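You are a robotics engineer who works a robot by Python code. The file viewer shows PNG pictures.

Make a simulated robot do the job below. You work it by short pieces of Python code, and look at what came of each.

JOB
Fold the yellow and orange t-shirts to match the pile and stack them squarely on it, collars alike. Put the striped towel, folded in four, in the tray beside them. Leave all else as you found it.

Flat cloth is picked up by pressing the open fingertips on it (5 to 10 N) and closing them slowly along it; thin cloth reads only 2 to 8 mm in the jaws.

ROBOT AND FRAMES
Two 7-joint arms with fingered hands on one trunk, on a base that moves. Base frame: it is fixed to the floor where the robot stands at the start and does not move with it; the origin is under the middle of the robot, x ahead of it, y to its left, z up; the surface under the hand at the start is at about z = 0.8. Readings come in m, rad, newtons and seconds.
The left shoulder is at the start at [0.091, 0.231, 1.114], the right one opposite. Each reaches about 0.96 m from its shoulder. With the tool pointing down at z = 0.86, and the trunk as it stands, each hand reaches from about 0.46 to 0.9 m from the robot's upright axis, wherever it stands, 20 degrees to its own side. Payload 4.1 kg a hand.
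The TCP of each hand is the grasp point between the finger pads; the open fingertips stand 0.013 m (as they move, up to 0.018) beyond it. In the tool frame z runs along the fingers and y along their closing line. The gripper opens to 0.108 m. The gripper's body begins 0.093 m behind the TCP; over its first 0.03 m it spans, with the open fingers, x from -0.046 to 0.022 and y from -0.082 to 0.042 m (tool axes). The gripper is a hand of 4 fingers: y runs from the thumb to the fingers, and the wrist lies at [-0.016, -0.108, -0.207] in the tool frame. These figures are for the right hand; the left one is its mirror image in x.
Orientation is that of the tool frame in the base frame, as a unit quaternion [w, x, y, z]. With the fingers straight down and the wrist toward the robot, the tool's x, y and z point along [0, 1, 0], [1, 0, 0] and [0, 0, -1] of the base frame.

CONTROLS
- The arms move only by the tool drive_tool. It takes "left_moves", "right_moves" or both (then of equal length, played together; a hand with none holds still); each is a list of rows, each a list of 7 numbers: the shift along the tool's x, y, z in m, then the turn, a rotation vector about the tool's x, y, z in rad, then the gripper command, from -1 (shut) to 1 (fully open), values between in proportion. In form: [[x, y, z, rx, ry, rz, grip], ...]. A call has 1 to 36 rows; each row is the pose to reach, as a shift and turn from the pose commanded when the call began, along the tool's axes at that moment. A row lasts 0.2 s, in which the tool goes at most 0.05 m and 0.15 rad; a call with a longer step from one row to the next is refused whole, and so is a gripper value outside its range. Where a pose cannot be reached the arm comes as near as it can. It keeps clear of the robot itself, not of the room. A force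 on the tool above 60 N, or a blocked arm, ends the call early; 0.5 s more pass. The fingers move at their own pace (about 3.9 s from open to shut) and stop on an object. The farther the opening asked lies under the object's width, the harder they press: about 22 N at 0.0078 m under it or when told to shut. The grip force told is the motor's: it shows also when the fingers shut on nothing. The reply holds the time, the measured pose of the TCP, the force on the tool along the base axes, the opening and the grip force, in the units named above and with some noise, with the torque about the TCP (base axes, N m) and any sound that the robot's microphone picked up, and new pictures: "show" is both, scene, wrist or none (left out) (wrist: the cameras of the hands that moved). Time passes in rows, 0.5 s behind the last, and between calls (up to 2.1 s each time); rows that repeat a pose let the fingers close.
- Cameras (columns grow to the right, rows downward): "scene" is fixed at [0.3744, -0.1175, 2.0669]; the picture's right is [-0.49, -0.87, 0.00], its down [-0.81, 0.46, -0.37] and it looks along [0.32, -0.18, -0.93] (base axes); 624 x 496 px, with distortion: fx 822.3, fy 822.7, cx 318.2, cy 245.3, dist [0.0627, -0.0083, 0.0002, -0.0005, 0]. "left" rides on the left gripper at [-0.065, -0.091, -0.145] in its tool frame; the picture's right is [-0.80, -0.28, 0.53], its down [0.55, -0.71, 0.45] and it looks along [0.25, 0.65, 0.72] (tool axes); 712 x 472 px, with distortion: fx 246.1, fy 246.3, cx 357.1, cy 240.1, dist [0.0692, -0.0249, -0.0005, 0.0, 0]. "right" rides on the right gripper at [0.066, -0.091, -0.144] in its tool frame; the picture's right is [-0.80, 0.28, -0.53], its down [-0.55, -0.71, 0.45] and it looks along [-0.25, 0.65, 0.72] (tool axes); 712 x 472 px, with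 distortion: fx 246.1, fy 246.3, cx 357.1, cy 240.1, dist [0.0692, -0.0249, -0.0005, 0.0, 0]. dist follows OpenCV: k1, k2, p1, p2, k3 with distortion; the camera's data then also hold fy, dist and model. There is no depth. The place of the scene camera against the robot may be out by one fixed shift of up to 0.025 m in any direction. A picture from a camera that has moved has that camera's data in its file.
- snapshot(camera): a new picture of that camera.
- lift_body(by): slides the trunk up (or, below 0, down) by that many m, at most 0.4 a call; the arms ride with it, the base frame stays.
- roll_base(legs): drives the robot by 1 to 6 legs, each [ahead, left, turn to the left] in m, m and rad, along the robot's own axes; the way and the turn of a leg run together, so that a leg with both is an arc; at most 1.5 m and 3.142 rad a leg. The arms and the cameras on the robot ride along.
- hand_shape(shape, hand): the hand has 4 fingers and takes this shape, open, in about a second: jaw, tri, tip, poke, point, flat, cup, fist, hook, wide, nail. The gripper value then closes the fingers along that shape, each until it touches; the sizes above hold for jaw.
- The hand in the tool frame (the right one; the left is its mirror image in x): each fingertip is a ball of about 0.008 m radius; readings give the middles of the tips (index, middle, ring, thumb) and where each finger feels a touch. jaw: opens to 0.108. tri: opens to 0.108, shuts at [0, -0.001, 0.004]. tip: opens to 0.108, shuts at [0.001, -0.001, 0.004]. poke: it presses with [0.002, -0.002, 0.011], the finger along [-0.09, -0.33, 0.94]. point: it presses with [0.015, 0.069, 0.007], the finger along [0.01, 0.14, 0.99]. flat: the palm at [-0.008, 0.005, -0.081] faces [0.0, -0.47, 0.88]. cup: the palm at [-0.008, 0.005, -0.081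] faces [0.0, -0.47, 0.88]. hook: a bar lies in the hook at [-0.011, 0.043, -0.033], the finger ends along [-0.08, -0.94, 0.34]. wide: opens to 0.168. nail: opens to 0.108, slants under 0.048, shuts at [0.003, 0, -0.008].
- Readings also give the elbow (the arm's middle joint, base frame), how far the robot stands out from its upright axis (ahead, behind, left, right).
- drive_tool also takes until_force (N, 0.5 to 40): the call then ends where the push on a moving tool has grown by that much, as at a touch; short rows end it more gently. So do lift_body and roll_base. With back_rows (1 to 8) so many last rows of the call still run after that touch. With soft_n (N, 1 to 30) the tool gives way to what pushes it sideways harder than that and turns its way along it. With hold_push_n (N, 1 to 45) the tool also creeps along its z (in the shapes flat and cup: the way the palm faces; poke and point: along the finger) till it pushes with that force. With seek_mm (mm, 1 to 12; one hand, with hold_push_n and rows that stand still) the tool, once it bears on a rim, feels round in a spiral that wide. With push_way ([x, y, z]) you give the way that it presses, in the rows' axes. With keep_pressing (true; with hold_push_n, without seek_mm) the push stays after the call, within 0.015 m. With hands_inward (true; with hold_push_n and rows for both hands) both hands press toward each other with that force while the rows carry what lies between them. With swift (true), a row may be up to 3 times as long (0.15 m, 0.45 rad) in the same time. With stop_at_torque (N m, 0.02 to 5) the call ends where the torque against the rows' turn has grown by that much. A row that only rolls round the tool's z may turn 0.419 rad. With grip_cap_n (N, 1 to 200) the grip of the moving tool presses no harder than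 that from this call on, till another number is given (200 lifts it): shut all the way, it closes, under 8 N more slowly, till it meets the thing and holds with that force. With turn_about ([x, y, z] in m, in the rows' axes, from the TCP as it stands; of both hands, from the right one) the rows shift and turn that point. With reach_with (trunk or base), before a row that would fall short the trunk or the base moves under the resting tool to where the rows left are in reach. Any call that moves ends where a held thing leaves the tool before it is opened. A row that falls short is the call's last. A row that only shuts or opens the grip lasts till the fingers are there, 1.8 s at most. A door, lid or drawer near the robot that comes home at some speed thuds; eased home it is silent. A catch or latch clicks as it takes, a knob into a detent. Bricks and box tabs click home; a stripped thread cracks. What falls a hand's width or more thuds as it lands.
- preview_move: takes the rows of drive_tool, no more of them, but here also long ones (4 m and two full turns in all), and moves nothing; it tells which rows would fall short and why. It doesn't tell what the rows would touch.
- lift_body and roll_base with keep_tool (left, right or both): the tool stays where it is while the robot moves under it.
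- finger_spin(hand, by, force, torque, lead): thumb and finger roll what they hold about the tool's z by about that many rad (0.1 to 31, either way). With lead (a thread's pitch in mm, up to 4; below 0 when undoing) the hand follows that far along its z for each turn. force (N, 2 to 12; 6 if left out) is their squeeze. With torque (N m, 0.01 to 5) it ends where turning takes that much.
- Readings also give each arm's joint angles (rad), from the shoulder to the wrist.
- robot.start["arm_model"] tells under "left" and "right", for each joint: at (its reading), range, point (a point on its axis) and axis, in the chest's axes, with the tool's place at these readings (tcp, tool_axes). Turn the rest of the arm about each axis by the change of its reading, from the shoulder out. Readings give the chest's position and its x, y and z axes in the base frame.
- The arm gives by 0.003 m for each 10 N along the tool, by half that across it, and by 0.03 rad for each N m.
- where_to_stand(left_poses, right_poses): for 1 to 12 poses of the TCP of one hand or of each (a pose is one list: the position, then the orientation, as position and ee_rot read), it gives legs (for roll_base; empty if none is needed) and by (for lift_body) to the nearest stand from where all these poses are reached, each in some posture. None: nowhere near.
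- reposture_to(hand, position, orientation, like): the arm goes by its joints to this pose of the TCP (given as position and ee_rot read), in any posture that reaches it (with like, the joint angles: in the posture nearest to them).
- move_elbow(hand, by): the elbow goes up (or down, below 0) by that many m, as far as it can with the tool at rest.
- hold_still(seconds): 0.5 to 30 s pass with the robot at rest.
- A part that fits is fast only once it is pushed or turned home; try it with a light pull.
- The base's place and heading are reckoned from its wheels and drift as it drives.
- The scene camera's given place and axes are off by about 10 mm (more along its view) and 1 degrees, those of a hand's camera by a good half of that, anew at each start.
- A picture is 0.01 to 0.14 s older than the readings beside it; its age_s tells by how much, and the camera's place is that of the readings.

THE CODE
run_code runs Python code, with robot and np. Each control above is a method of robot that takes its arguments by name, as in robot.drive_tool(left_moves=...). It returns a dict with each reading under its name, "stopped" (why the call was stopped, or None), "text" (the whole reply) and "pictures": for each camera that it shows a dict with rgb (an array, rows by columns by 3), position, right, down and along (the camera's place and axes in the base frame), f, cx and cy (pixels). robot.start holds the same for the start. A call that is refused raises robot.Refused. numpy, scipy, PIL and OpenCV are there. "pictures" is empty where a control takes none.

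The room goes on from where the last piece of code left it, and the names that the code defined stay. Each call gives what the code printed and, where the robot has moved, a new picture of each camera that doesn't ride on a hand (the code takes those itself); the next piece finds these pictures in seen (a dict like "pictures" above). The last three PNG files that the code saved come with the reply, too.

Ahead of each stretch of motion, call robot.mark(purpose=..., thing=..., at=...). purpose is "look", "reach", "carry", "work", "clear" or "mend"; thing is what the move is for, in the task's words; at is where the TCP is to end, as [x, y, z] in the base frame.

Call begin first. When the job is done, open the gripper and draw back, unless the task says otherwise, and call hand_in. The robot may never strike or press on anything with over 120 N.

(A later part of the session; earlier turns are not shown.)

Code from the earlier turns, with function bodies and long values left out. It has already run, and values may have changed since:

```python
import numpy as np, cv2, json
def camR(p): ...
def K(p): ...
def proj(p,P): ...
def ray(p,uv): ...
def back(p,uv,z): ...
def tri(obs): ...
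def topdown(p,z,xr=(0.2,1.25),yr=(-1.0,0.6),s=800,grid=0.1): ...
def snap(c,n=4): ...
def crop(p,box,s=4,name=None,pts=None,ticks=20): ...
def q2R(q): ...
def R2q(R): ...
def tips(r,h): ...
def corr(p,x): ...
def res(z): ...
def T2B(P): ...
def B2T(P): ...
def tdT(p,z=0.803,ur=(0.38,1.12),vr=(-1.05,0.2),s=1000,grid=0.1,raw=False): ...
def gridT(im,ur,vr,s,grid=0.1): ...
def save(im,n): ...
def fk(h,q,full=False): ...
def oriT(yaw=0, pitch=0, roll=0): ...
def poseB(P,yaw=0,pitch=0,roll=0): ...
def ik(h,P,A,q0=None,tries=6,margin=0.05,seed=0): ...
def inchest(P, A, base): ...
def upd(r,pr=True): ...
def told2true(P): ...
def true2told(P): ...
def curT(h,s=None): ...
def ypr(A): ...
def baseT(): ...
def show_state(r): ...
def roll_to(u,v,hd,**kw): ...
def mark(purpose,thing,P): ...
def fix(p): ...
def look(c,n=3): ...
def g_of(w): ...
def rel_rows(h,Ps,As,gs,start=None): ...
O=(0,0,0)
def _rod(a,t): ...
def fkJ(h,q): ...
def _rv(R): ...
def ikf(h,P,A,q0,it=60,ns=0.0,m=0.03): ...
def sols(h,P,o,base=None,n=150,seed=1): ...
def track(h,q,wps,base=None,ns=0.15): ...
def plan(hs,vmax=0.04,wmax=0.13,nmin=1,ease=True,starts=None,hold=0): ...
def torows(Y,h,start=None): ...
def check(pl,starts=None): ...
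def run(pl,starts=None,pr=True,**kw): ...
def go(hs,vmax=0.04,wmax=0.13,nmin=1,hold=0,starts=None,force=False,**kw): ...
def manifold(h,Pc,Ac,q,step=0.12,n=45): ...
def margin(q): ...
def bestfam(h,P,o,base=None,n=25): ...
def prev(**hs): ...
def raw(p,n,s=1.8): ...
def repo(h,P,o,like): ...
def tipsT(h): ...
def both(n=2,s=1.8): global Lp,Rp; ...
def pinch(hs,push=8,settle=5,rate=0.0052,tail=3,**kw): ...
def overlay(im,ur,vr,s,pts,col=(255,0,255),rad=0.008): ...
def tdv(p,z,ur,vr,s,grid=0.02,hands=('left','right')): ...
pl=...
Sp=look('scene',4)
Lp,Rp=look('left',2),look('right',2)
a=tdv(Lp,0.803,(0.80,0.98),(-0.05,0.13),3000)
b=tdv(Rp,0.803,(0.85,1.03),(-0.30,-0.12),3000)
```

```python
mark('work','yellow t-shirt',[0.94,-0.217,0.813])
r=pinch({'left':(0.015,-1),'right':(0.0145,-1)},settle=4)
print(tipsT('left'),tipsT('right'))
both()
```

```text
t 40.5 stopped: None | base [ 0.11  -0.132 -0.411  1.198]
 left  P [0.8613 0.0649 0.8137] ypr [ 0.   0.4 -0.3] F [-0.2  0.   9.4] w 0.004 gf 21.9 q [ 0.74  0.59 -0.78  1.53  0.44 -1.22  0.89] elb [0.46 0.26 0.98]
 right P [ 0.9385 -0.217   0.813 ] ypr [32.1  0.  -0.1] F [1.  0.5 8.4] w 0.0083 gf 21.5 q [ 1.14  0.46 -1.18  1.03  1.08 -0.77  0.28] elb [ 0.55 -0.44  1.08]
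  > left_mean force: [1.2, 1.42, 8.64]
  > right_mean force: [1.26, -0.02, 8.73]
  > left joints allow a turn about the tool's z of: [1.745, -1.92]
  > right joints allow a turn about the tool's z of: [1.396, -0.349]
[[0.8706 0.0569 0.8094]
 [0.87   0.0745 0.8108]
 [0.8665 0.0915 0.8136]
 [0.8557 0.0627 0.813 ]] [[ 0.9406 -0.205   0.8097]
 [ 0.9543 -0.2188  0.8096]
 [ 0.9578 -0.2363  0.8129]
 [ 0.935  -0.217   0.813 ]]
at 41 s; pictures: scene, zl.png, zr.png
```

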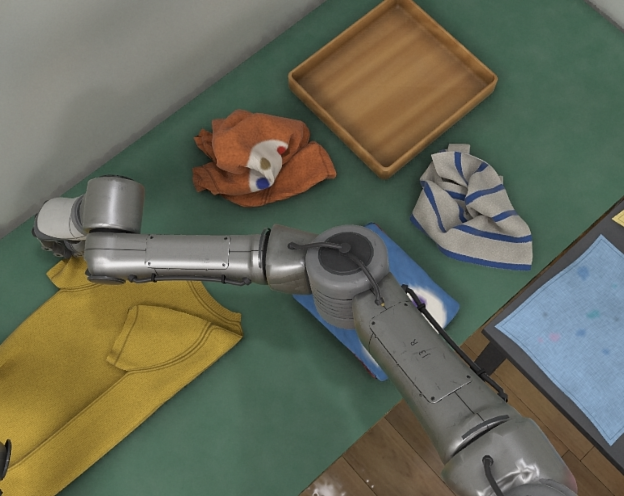

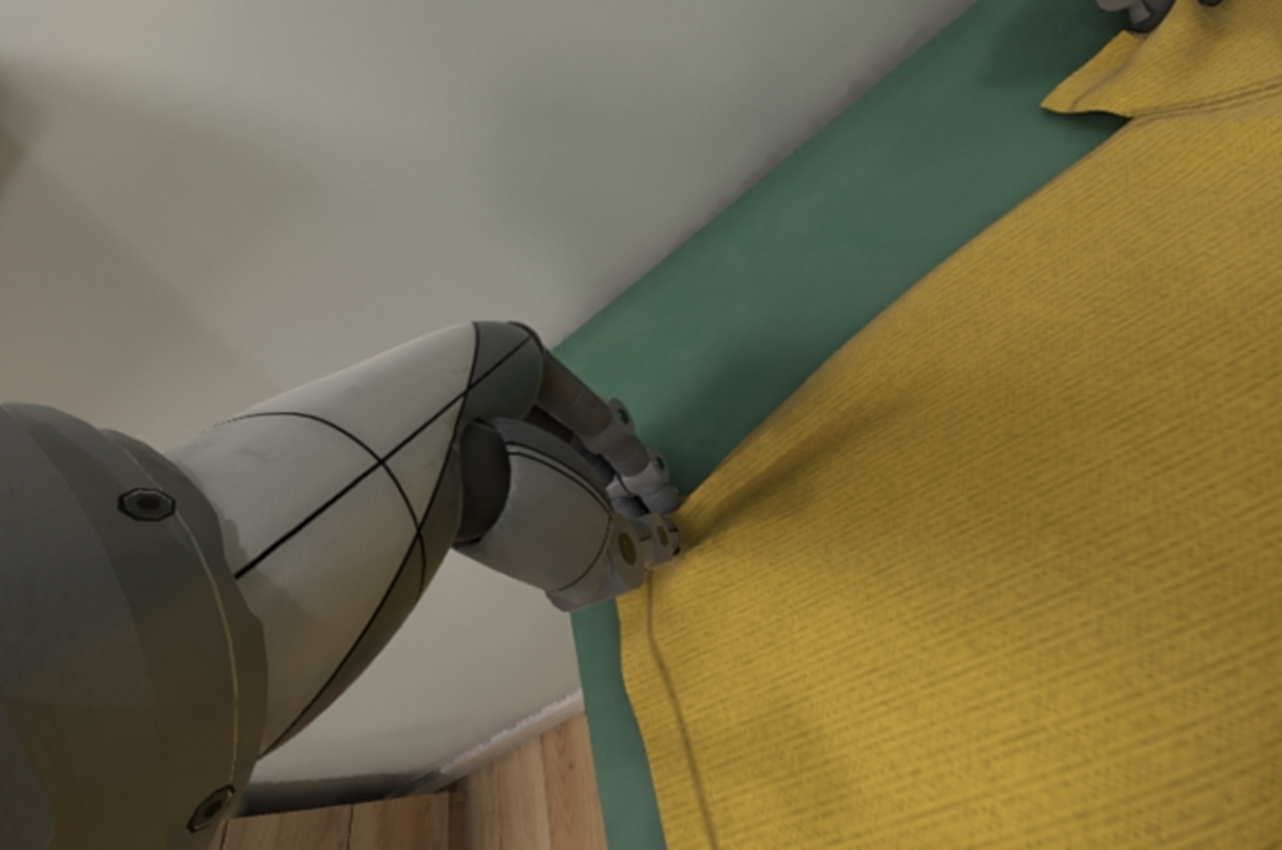

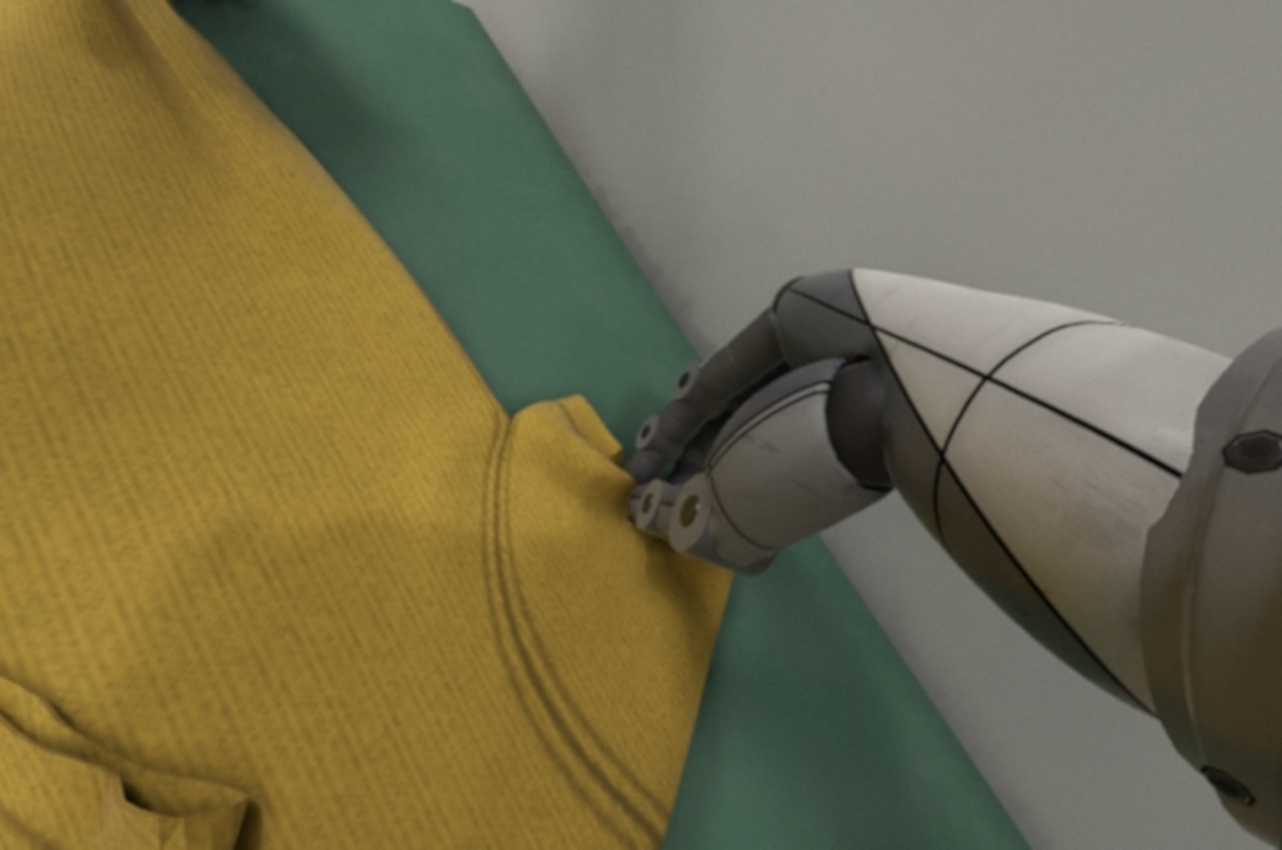

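```python
Sp=look('scene',4); save(tdT(Sp,z=0.805,ur=(0.60,1.0),vr=(-0.40,0.12),s=2400,grid=0.02),'zs.png')
```

```text
at 41 s; pictures: zs.png
```

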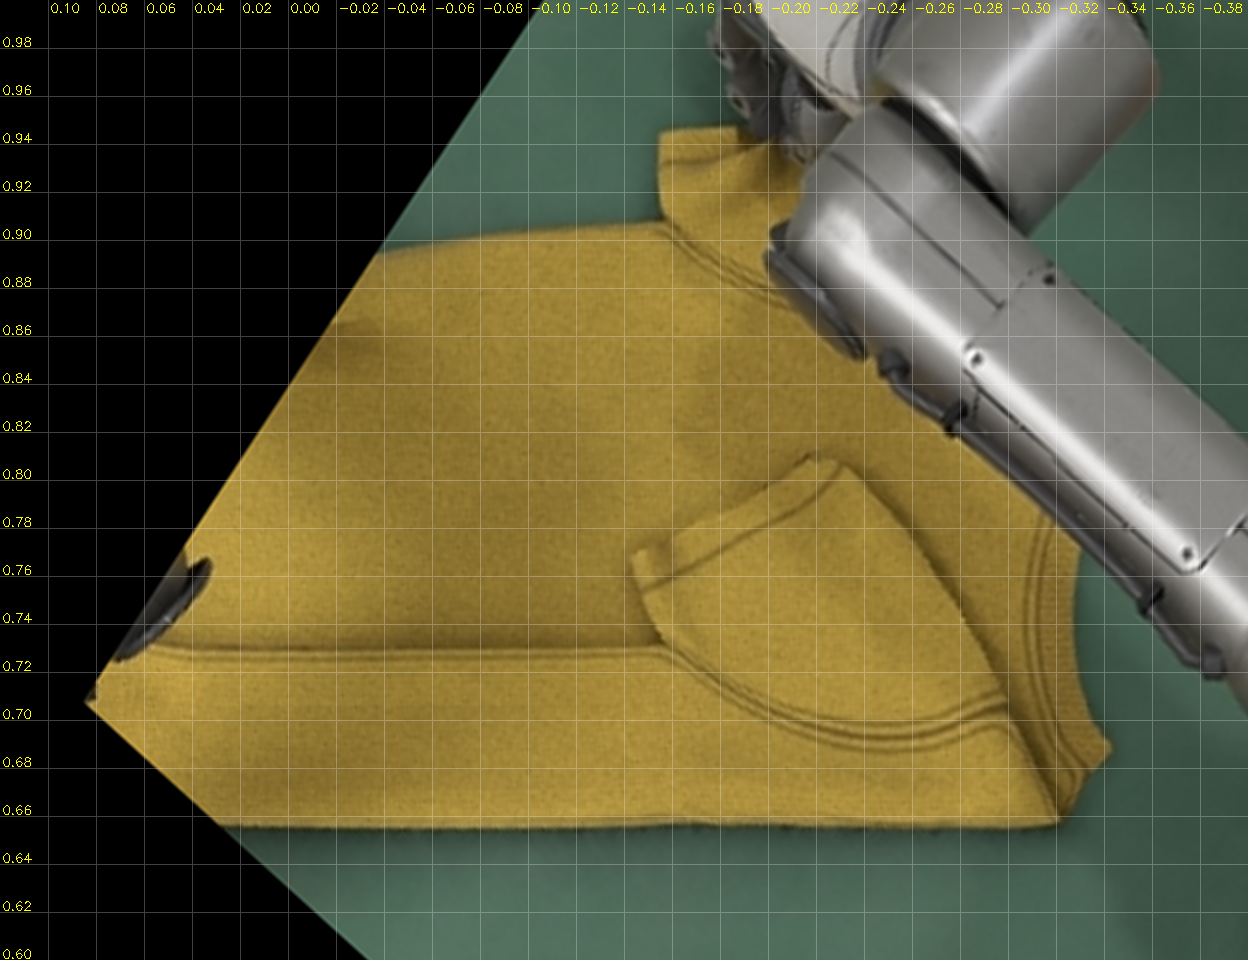

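```python
mark('work','yellow t-shirt',[0.724,-0.217,0.834])
r=go({'left':[([0.845,0.066,0.840],(0,5,0),0),([0.813,0.067,0.865],(0,14,0),0),([0.798,0.068,0.853],(0,20,0),0),([0.799,0.068,0.828],(0,22,0),0)],
      'right':[([0.893,-0.217,0.868],(25,5,0),0),([0.815,-0.217,0.925],(8,14,0),0),([0.748,-0.217,0.895],(-10,20,0),0),([0.724,-0.217,0.834],(-18,22,0),0)]},vmax=0.024)
both()
Sp=look('scene',2); save(tdT(Sp,z=0.806,ur=(0.60,1.0),vr=(-0.40,0.12),s=2400,grid=0.02),'zs.png')
```

```text
preview 15 rows: ['every row is in reach']
t 44.1 stopped: None | base [ 0.11  -0.132 -0.411  1.197]
 left  P [0.7979 0.0687 0.8236] ypr [ 0.1 21.6 -0. ] F [-0.6  1.2  0.4] w 0.002 gf 22.2 q [ 0.44  0.64 -0.78  1.84 -0.11 -1.08  1.11] elb [0.37 0.3  0.92]
 right P [ 0.7234 -0.2175  0.8323] ypr [-17.8  21.7  -0.3] F [-0.9 -1.1  1.4] w 0.0017 gf 22.0 q [ 0.7   0.49 -1.23  1.91 -0.22 -1.74  1.63] elb [ 0.44 -0.5   0.94]
  > left joints allow a turn about the tool's z of: [1.396, -2.269]
  > right joints allow a turn about the tool's z of: [1.047, -2.269]
at 44 s; pictures: scene, zl.png, zr.png, zs.png
```

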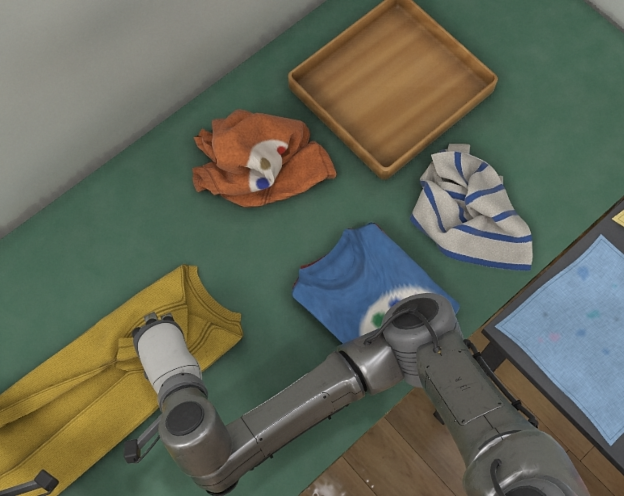

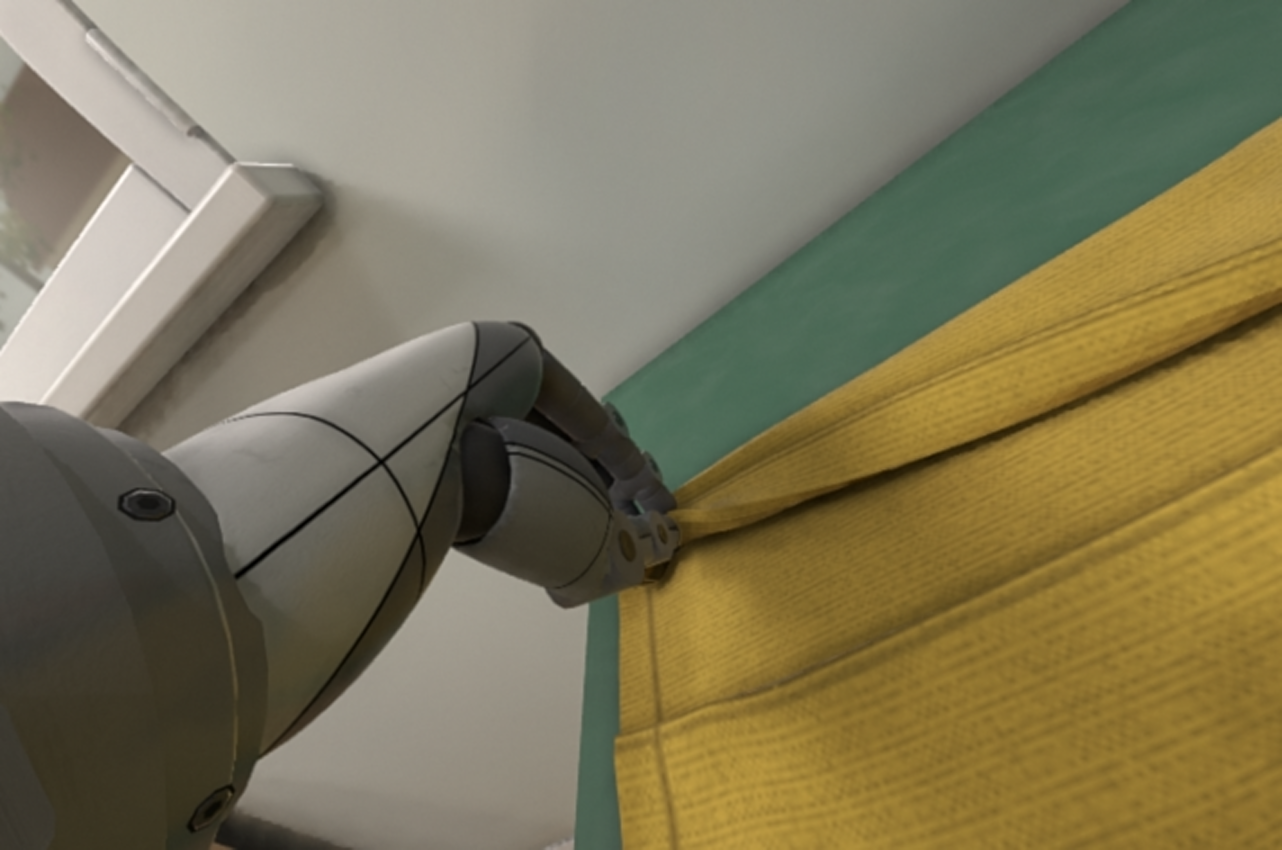

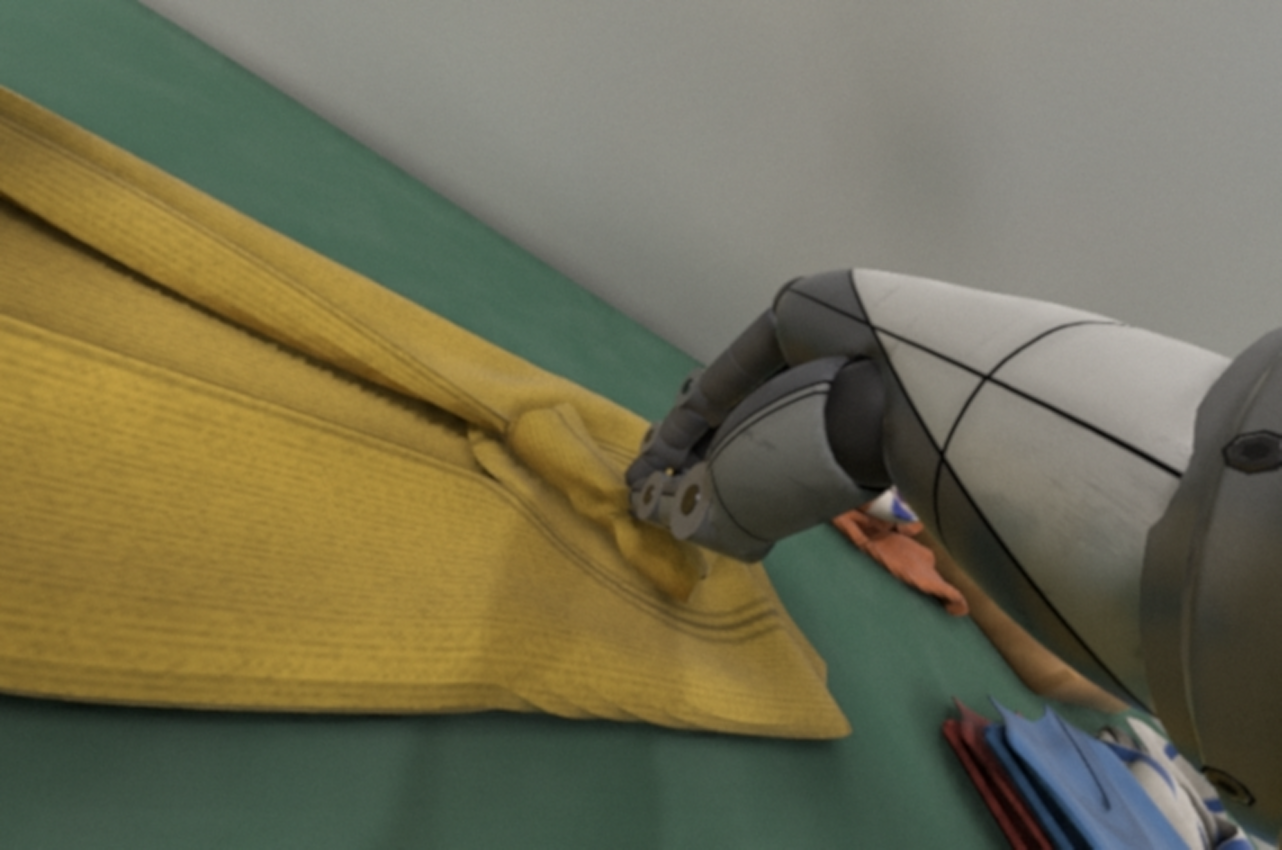

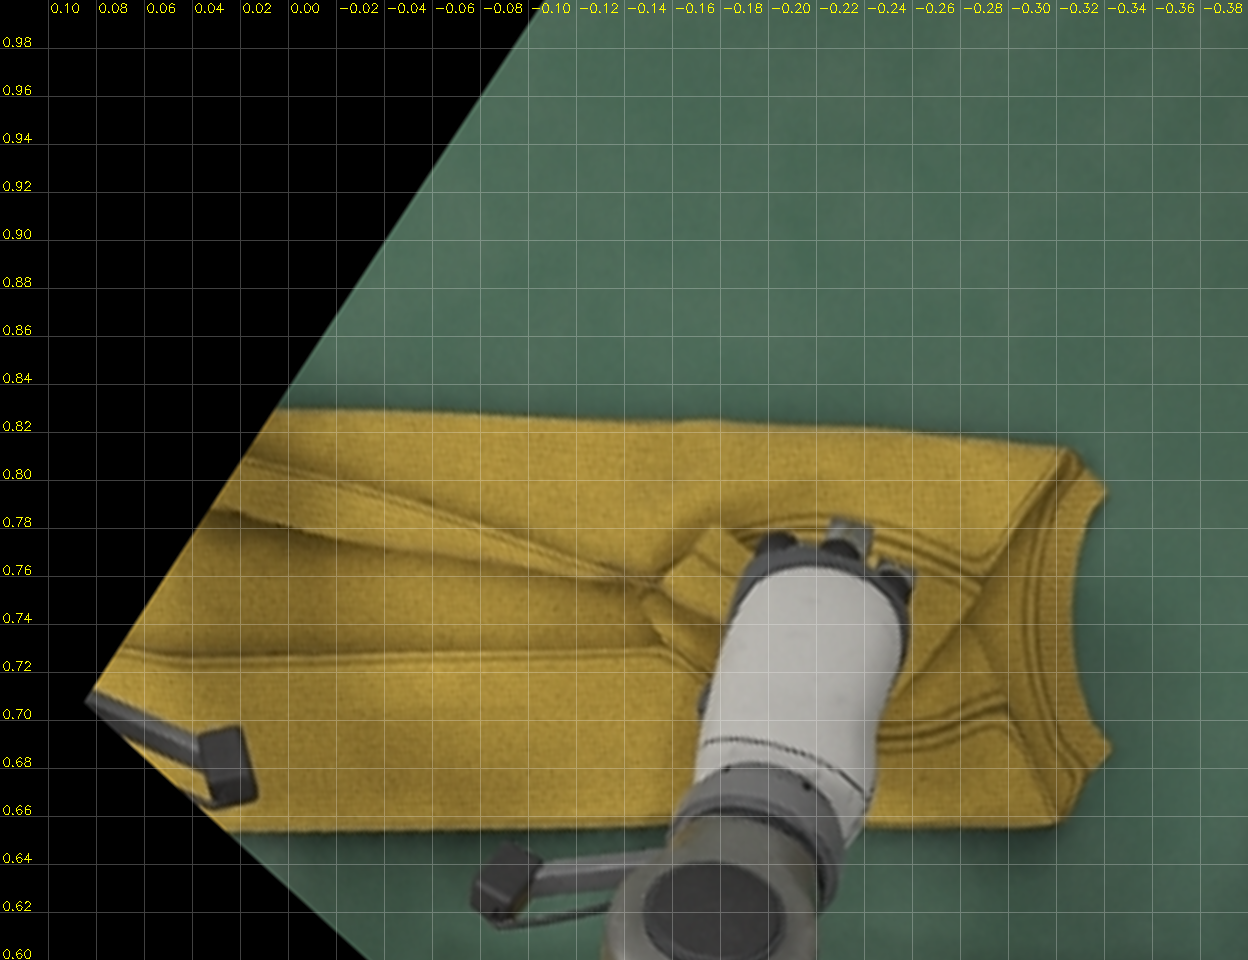

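```python
mark('work','yellow t-shirt',[0.737,-0.226,0.834])
r=go({'right':[([0.745,-0.224,0.868],(-12,18,0),0),([0.748,-0.228,0.852],(-10,18,0),0),([0.737,-0.227,0.834],(-10,18,0),0)]},vmax=0.016)
Sp=look('scene',2); save(tdT(Sp,z=0.806,ur=(0.60,0.9),vr=(-0.40,0.12),s=2400,grid=0.02),'zs.png')
```

```text
preview 6 rows: ['every row is in reach']
t 45.8 stopped: None | base [ 0.11  -0.132 -0.411  1.198]
 left  P [0.7979 0.0686 0.8236] ypr [ 0.1 21.6 -0. ] F [-0.5  1.   0.3] w 0.002 gf 21.7 q [ 0.44  0.64 -0.78  1.84 -0.11 -1.08  1.11] elb [0.37 0.3  0.92]
 right P [ 0.7371 -0.2269  0.8345] ypr [-9.9 17.8 -0. ] F [0.6 0.5 2.9] w 0.0017 gf 21.6 q [ 0.7   0.57 -1.18  1.95 -0.11 -1.57  1.53] elb [ 0.44 -0.53  0.96]
  > right joints allow a turn about the tool's z of: [1.222, -1.92]
at 46 s; pictures: scene, zs.png
```

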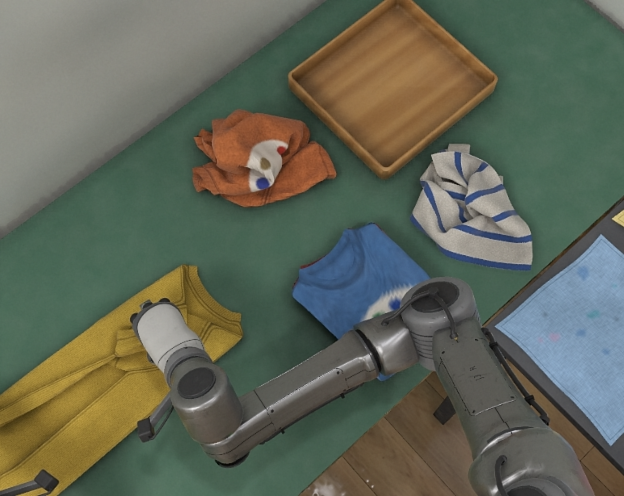

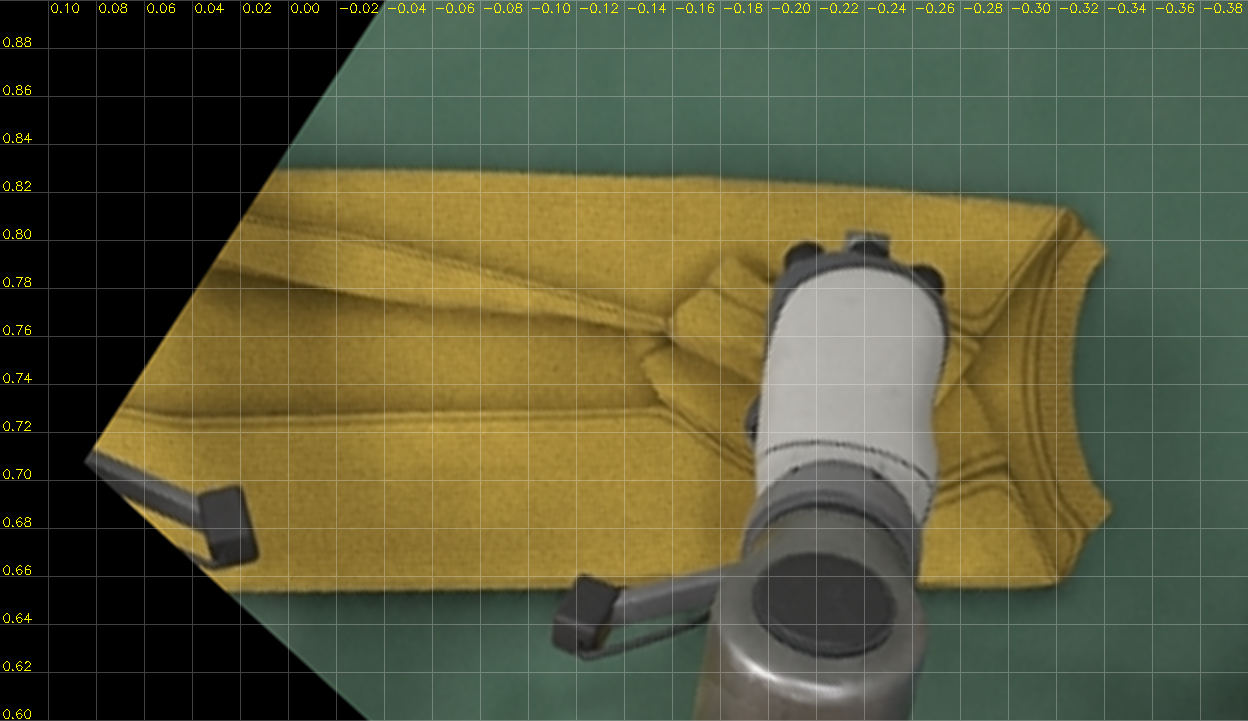

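```python
mark('work','yellow t-shirt',[0.665,-0.205,0.83])
pl=plan({'left':[([0.790,0.068,0.826],(0,4,0),0.018),([0.778,0.068,0.826],(0,-10,0),0.032),([0.725,0.068,0.826],(0,-10,0),0.034),([0.735,0.085,0.875],(-15,-5,0),0.034),([0.775,0.10,0.93],(-50,0,0),0.034)],
      'right':[([0.729,-0.225,0.831],(-12,2,0),0.018),([0.716,-0.222,0.830],(-14,-10,0),0.032),([0.662,-0.205,0.830],(-14,-10,0),0.034),([0.665,-0.175,0.875],(5,-5,0),0.034),([0.675,-0.10,0.93],(45,0,0),0.034)]},vmax=0.022)
assert check(pl); r=run(pl)
both()
Sp=look('scene',2); save(tdT(Sp,z=0.806,ur=(0.60,0.9),vr=(-0.40,0.12),s=2400,grid=0.02),'zs.png')
```

```text
preview 21 rows: ['every row is in reach']
t 50.8 stopped: None | base [ 0.11  -0.132 -0.411  1.198]
 left  P [0.7762 0.1008 0.9299] ypr [-50.   -0.1   0.1] F [-2.4  0.3 -0.1] w 0.033 gf 0.1 q [ 0.75  0.94 -0.61  1.87  1.24 -1.2  -0.02] elb [0.43 0.37 1.06]
 right P [ 0.6755 -0.0998  0.929 ] ypr [44.7  0.2 -0.2] F [ 0.  -0.5  0.8] w 0.0337 gf 0.1 q [ 0.96  0.56 -1.02  2.11  0.72 -1.37  0.76] elb [ 0.51 -0.5   1.03]
  > left joints allow a turn about the tool's z of: [2.967, -2.793]
  > right joints allow a turn about the tool's z of: [1.92, -3.84]
at 51 s; pictures: scene, zl.png, zr.png, zs.png
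```

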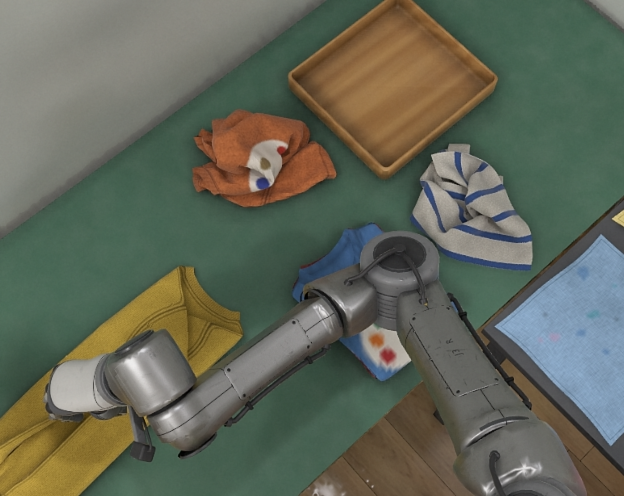

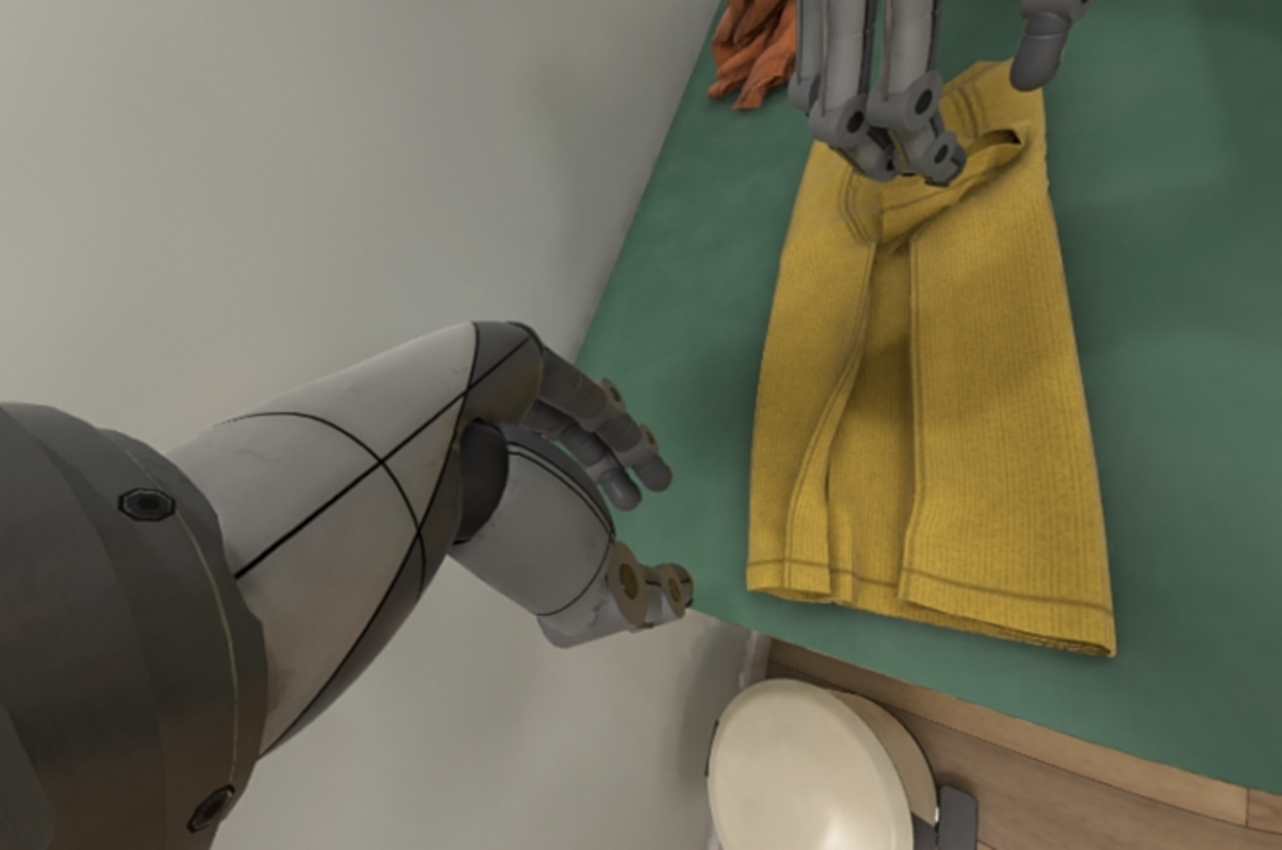

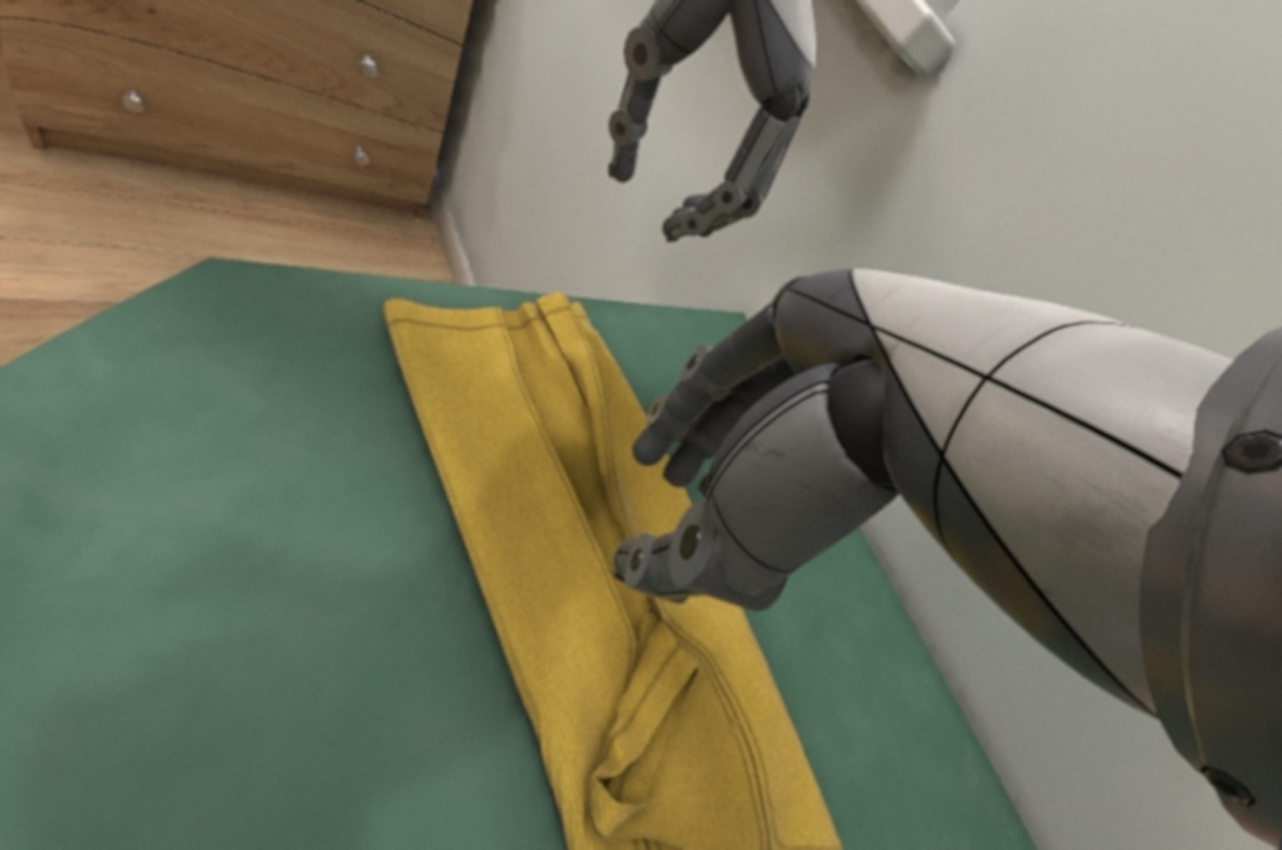

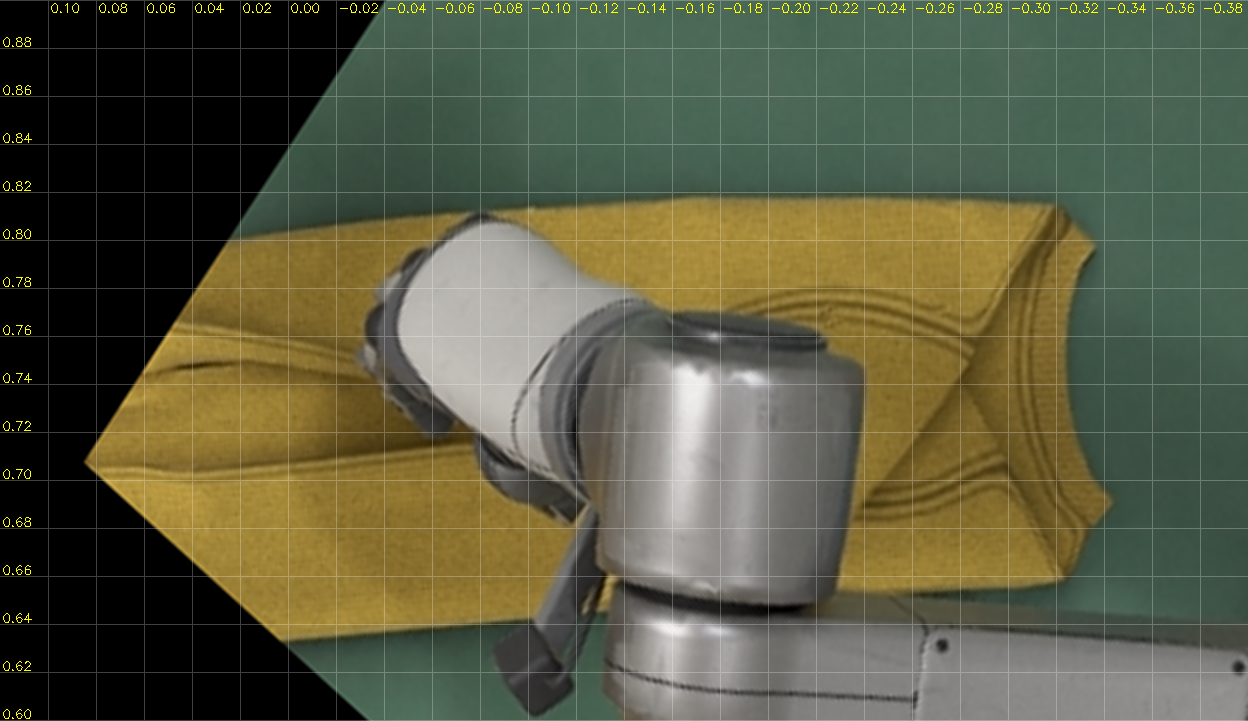

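```python
Lp,Rp=look('left',4),look('right',4)
save(tdT(Lp,z=0.807,ur=(0.58,0.88),vr=(-0.38,0.14),s=2400,grid=0.02),'z1.png')
save(tdT(Rp,z=0.810,ur=(0.58,0.88),vr=(-0.38,0.14),s=2400,grid=0.02),'z2.png')
a=crop(Lp,(400,20,640,380),3); b=crop(Rp,(200,112,480,472),3); save(np.hstack([a,b]),'z3.png')
```

```text
at 51 s; pictures: z1.png, z2.png, z3.png
```

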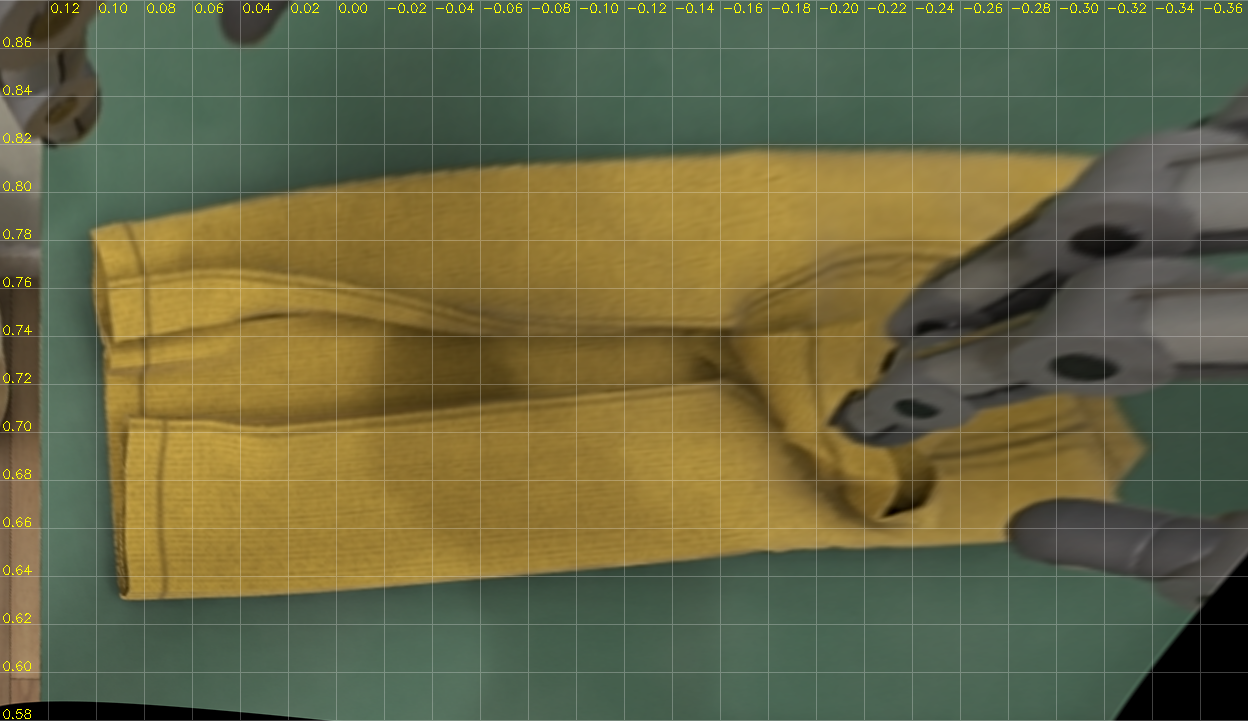

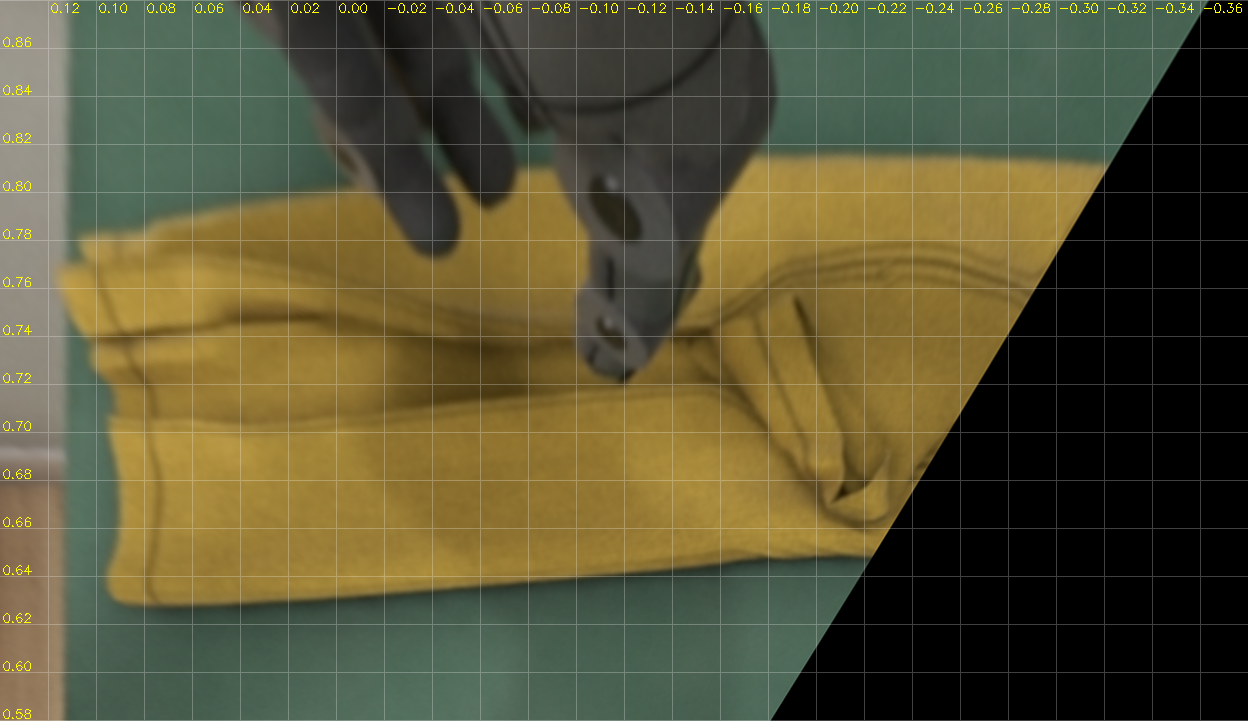

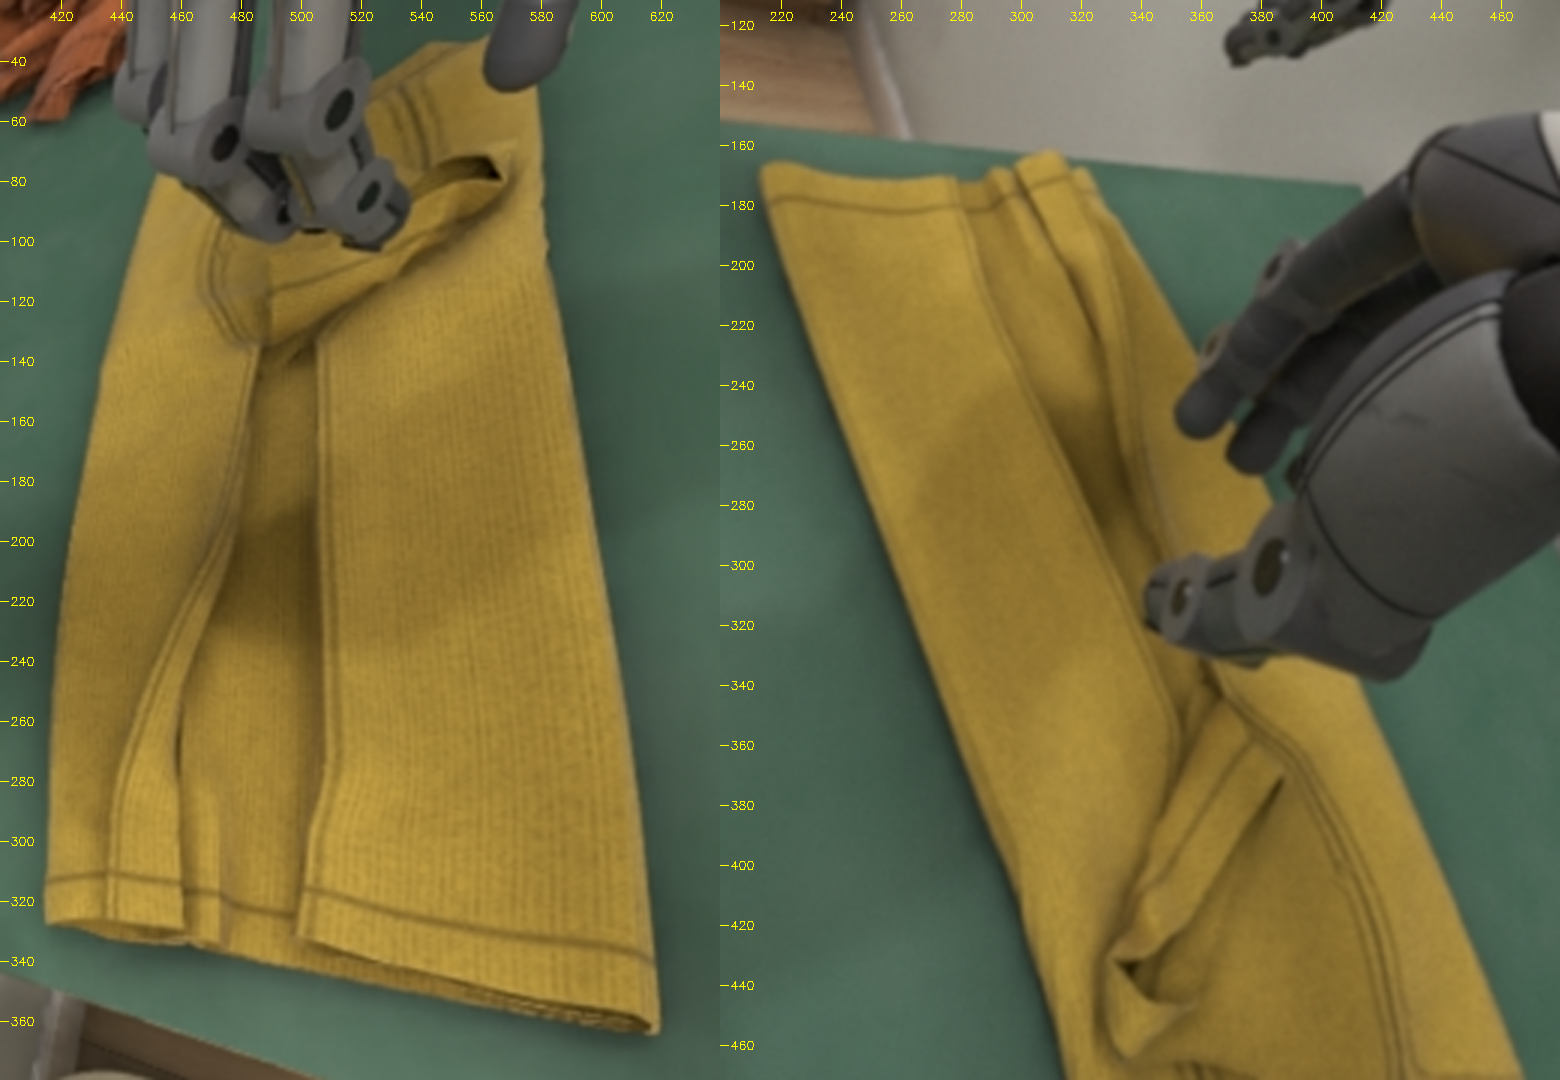

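```python
mark('mend','yellow t-shirt',[0.69,-0.165,0.832])
pl=plan({'left':[([0.80,0.075,0.885],(-72,0,0),0.034),([0.803,0.060,0.845],(-85,0,0),0.034),([0.792,0.060,0.830],(-85,0,0),0.034),([0.725,0.060,0.829],(-85,0,0),0.034),([0.725,0.07,0.87],(-85,0,0),0.034)],
      'right':[([0.705,-0.23,0.89],(78,-6,0),0.034),([0.718,-0.282,0.848],(98,-10,0),0.034),([0.715,-0.268,0.832],(100,-10,0),0.034),([0.688,-0.165,0.831],(100,-10,0),0.034),([0.675,-0.12,0.875],(92,-5,0),0.034)]},vmax=0.026)
assert check(pl); r=run(pl)
Lp,Rp=look('left',4),look('right',4)
save(tdT(Lp,z=0.807,ur=(0.58,0.88),vr=(-0.38,0.14),s=2400,grid=0.02),'z1.png')
raw(Lp,'zl.png'); raw(Rp,'zr.png')
```

```text
preview 19 rows: ['every row is in reach']
t 55.1 stopped: None | base [ 0.11  -0.132 -0.411  1.197]
 left  P [0.724  0.0698 0.8694] ypr [-84.9  -0.    0. ] F [-1.   1.2 -0.5] w 0.033 gf 0.0 q [ 0.74  0.9  -0.66  1.8   1.56 -1.26 -0.68] elb [0.44 0.36 1.05]
 right P [ 0.6747 -0.1199  0.8752] ypr [91.9 -5.   0. ] F [-0.2 -1.8  1.6] w 0.0337 gf 0.0 q [ 1.04  0.62 -1.07  1.88  1.37 -1.16 -0.27] elb [ 0.53 -0.51  1.07]
  > left joints allow a turn about the tool's z of: [2.618, -2.094]
  > right joints allow a turn about the tool's z of: [2.793, -2.967]
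at 55 s; pictures: scene, z1.png, zl.png, zr.png
```

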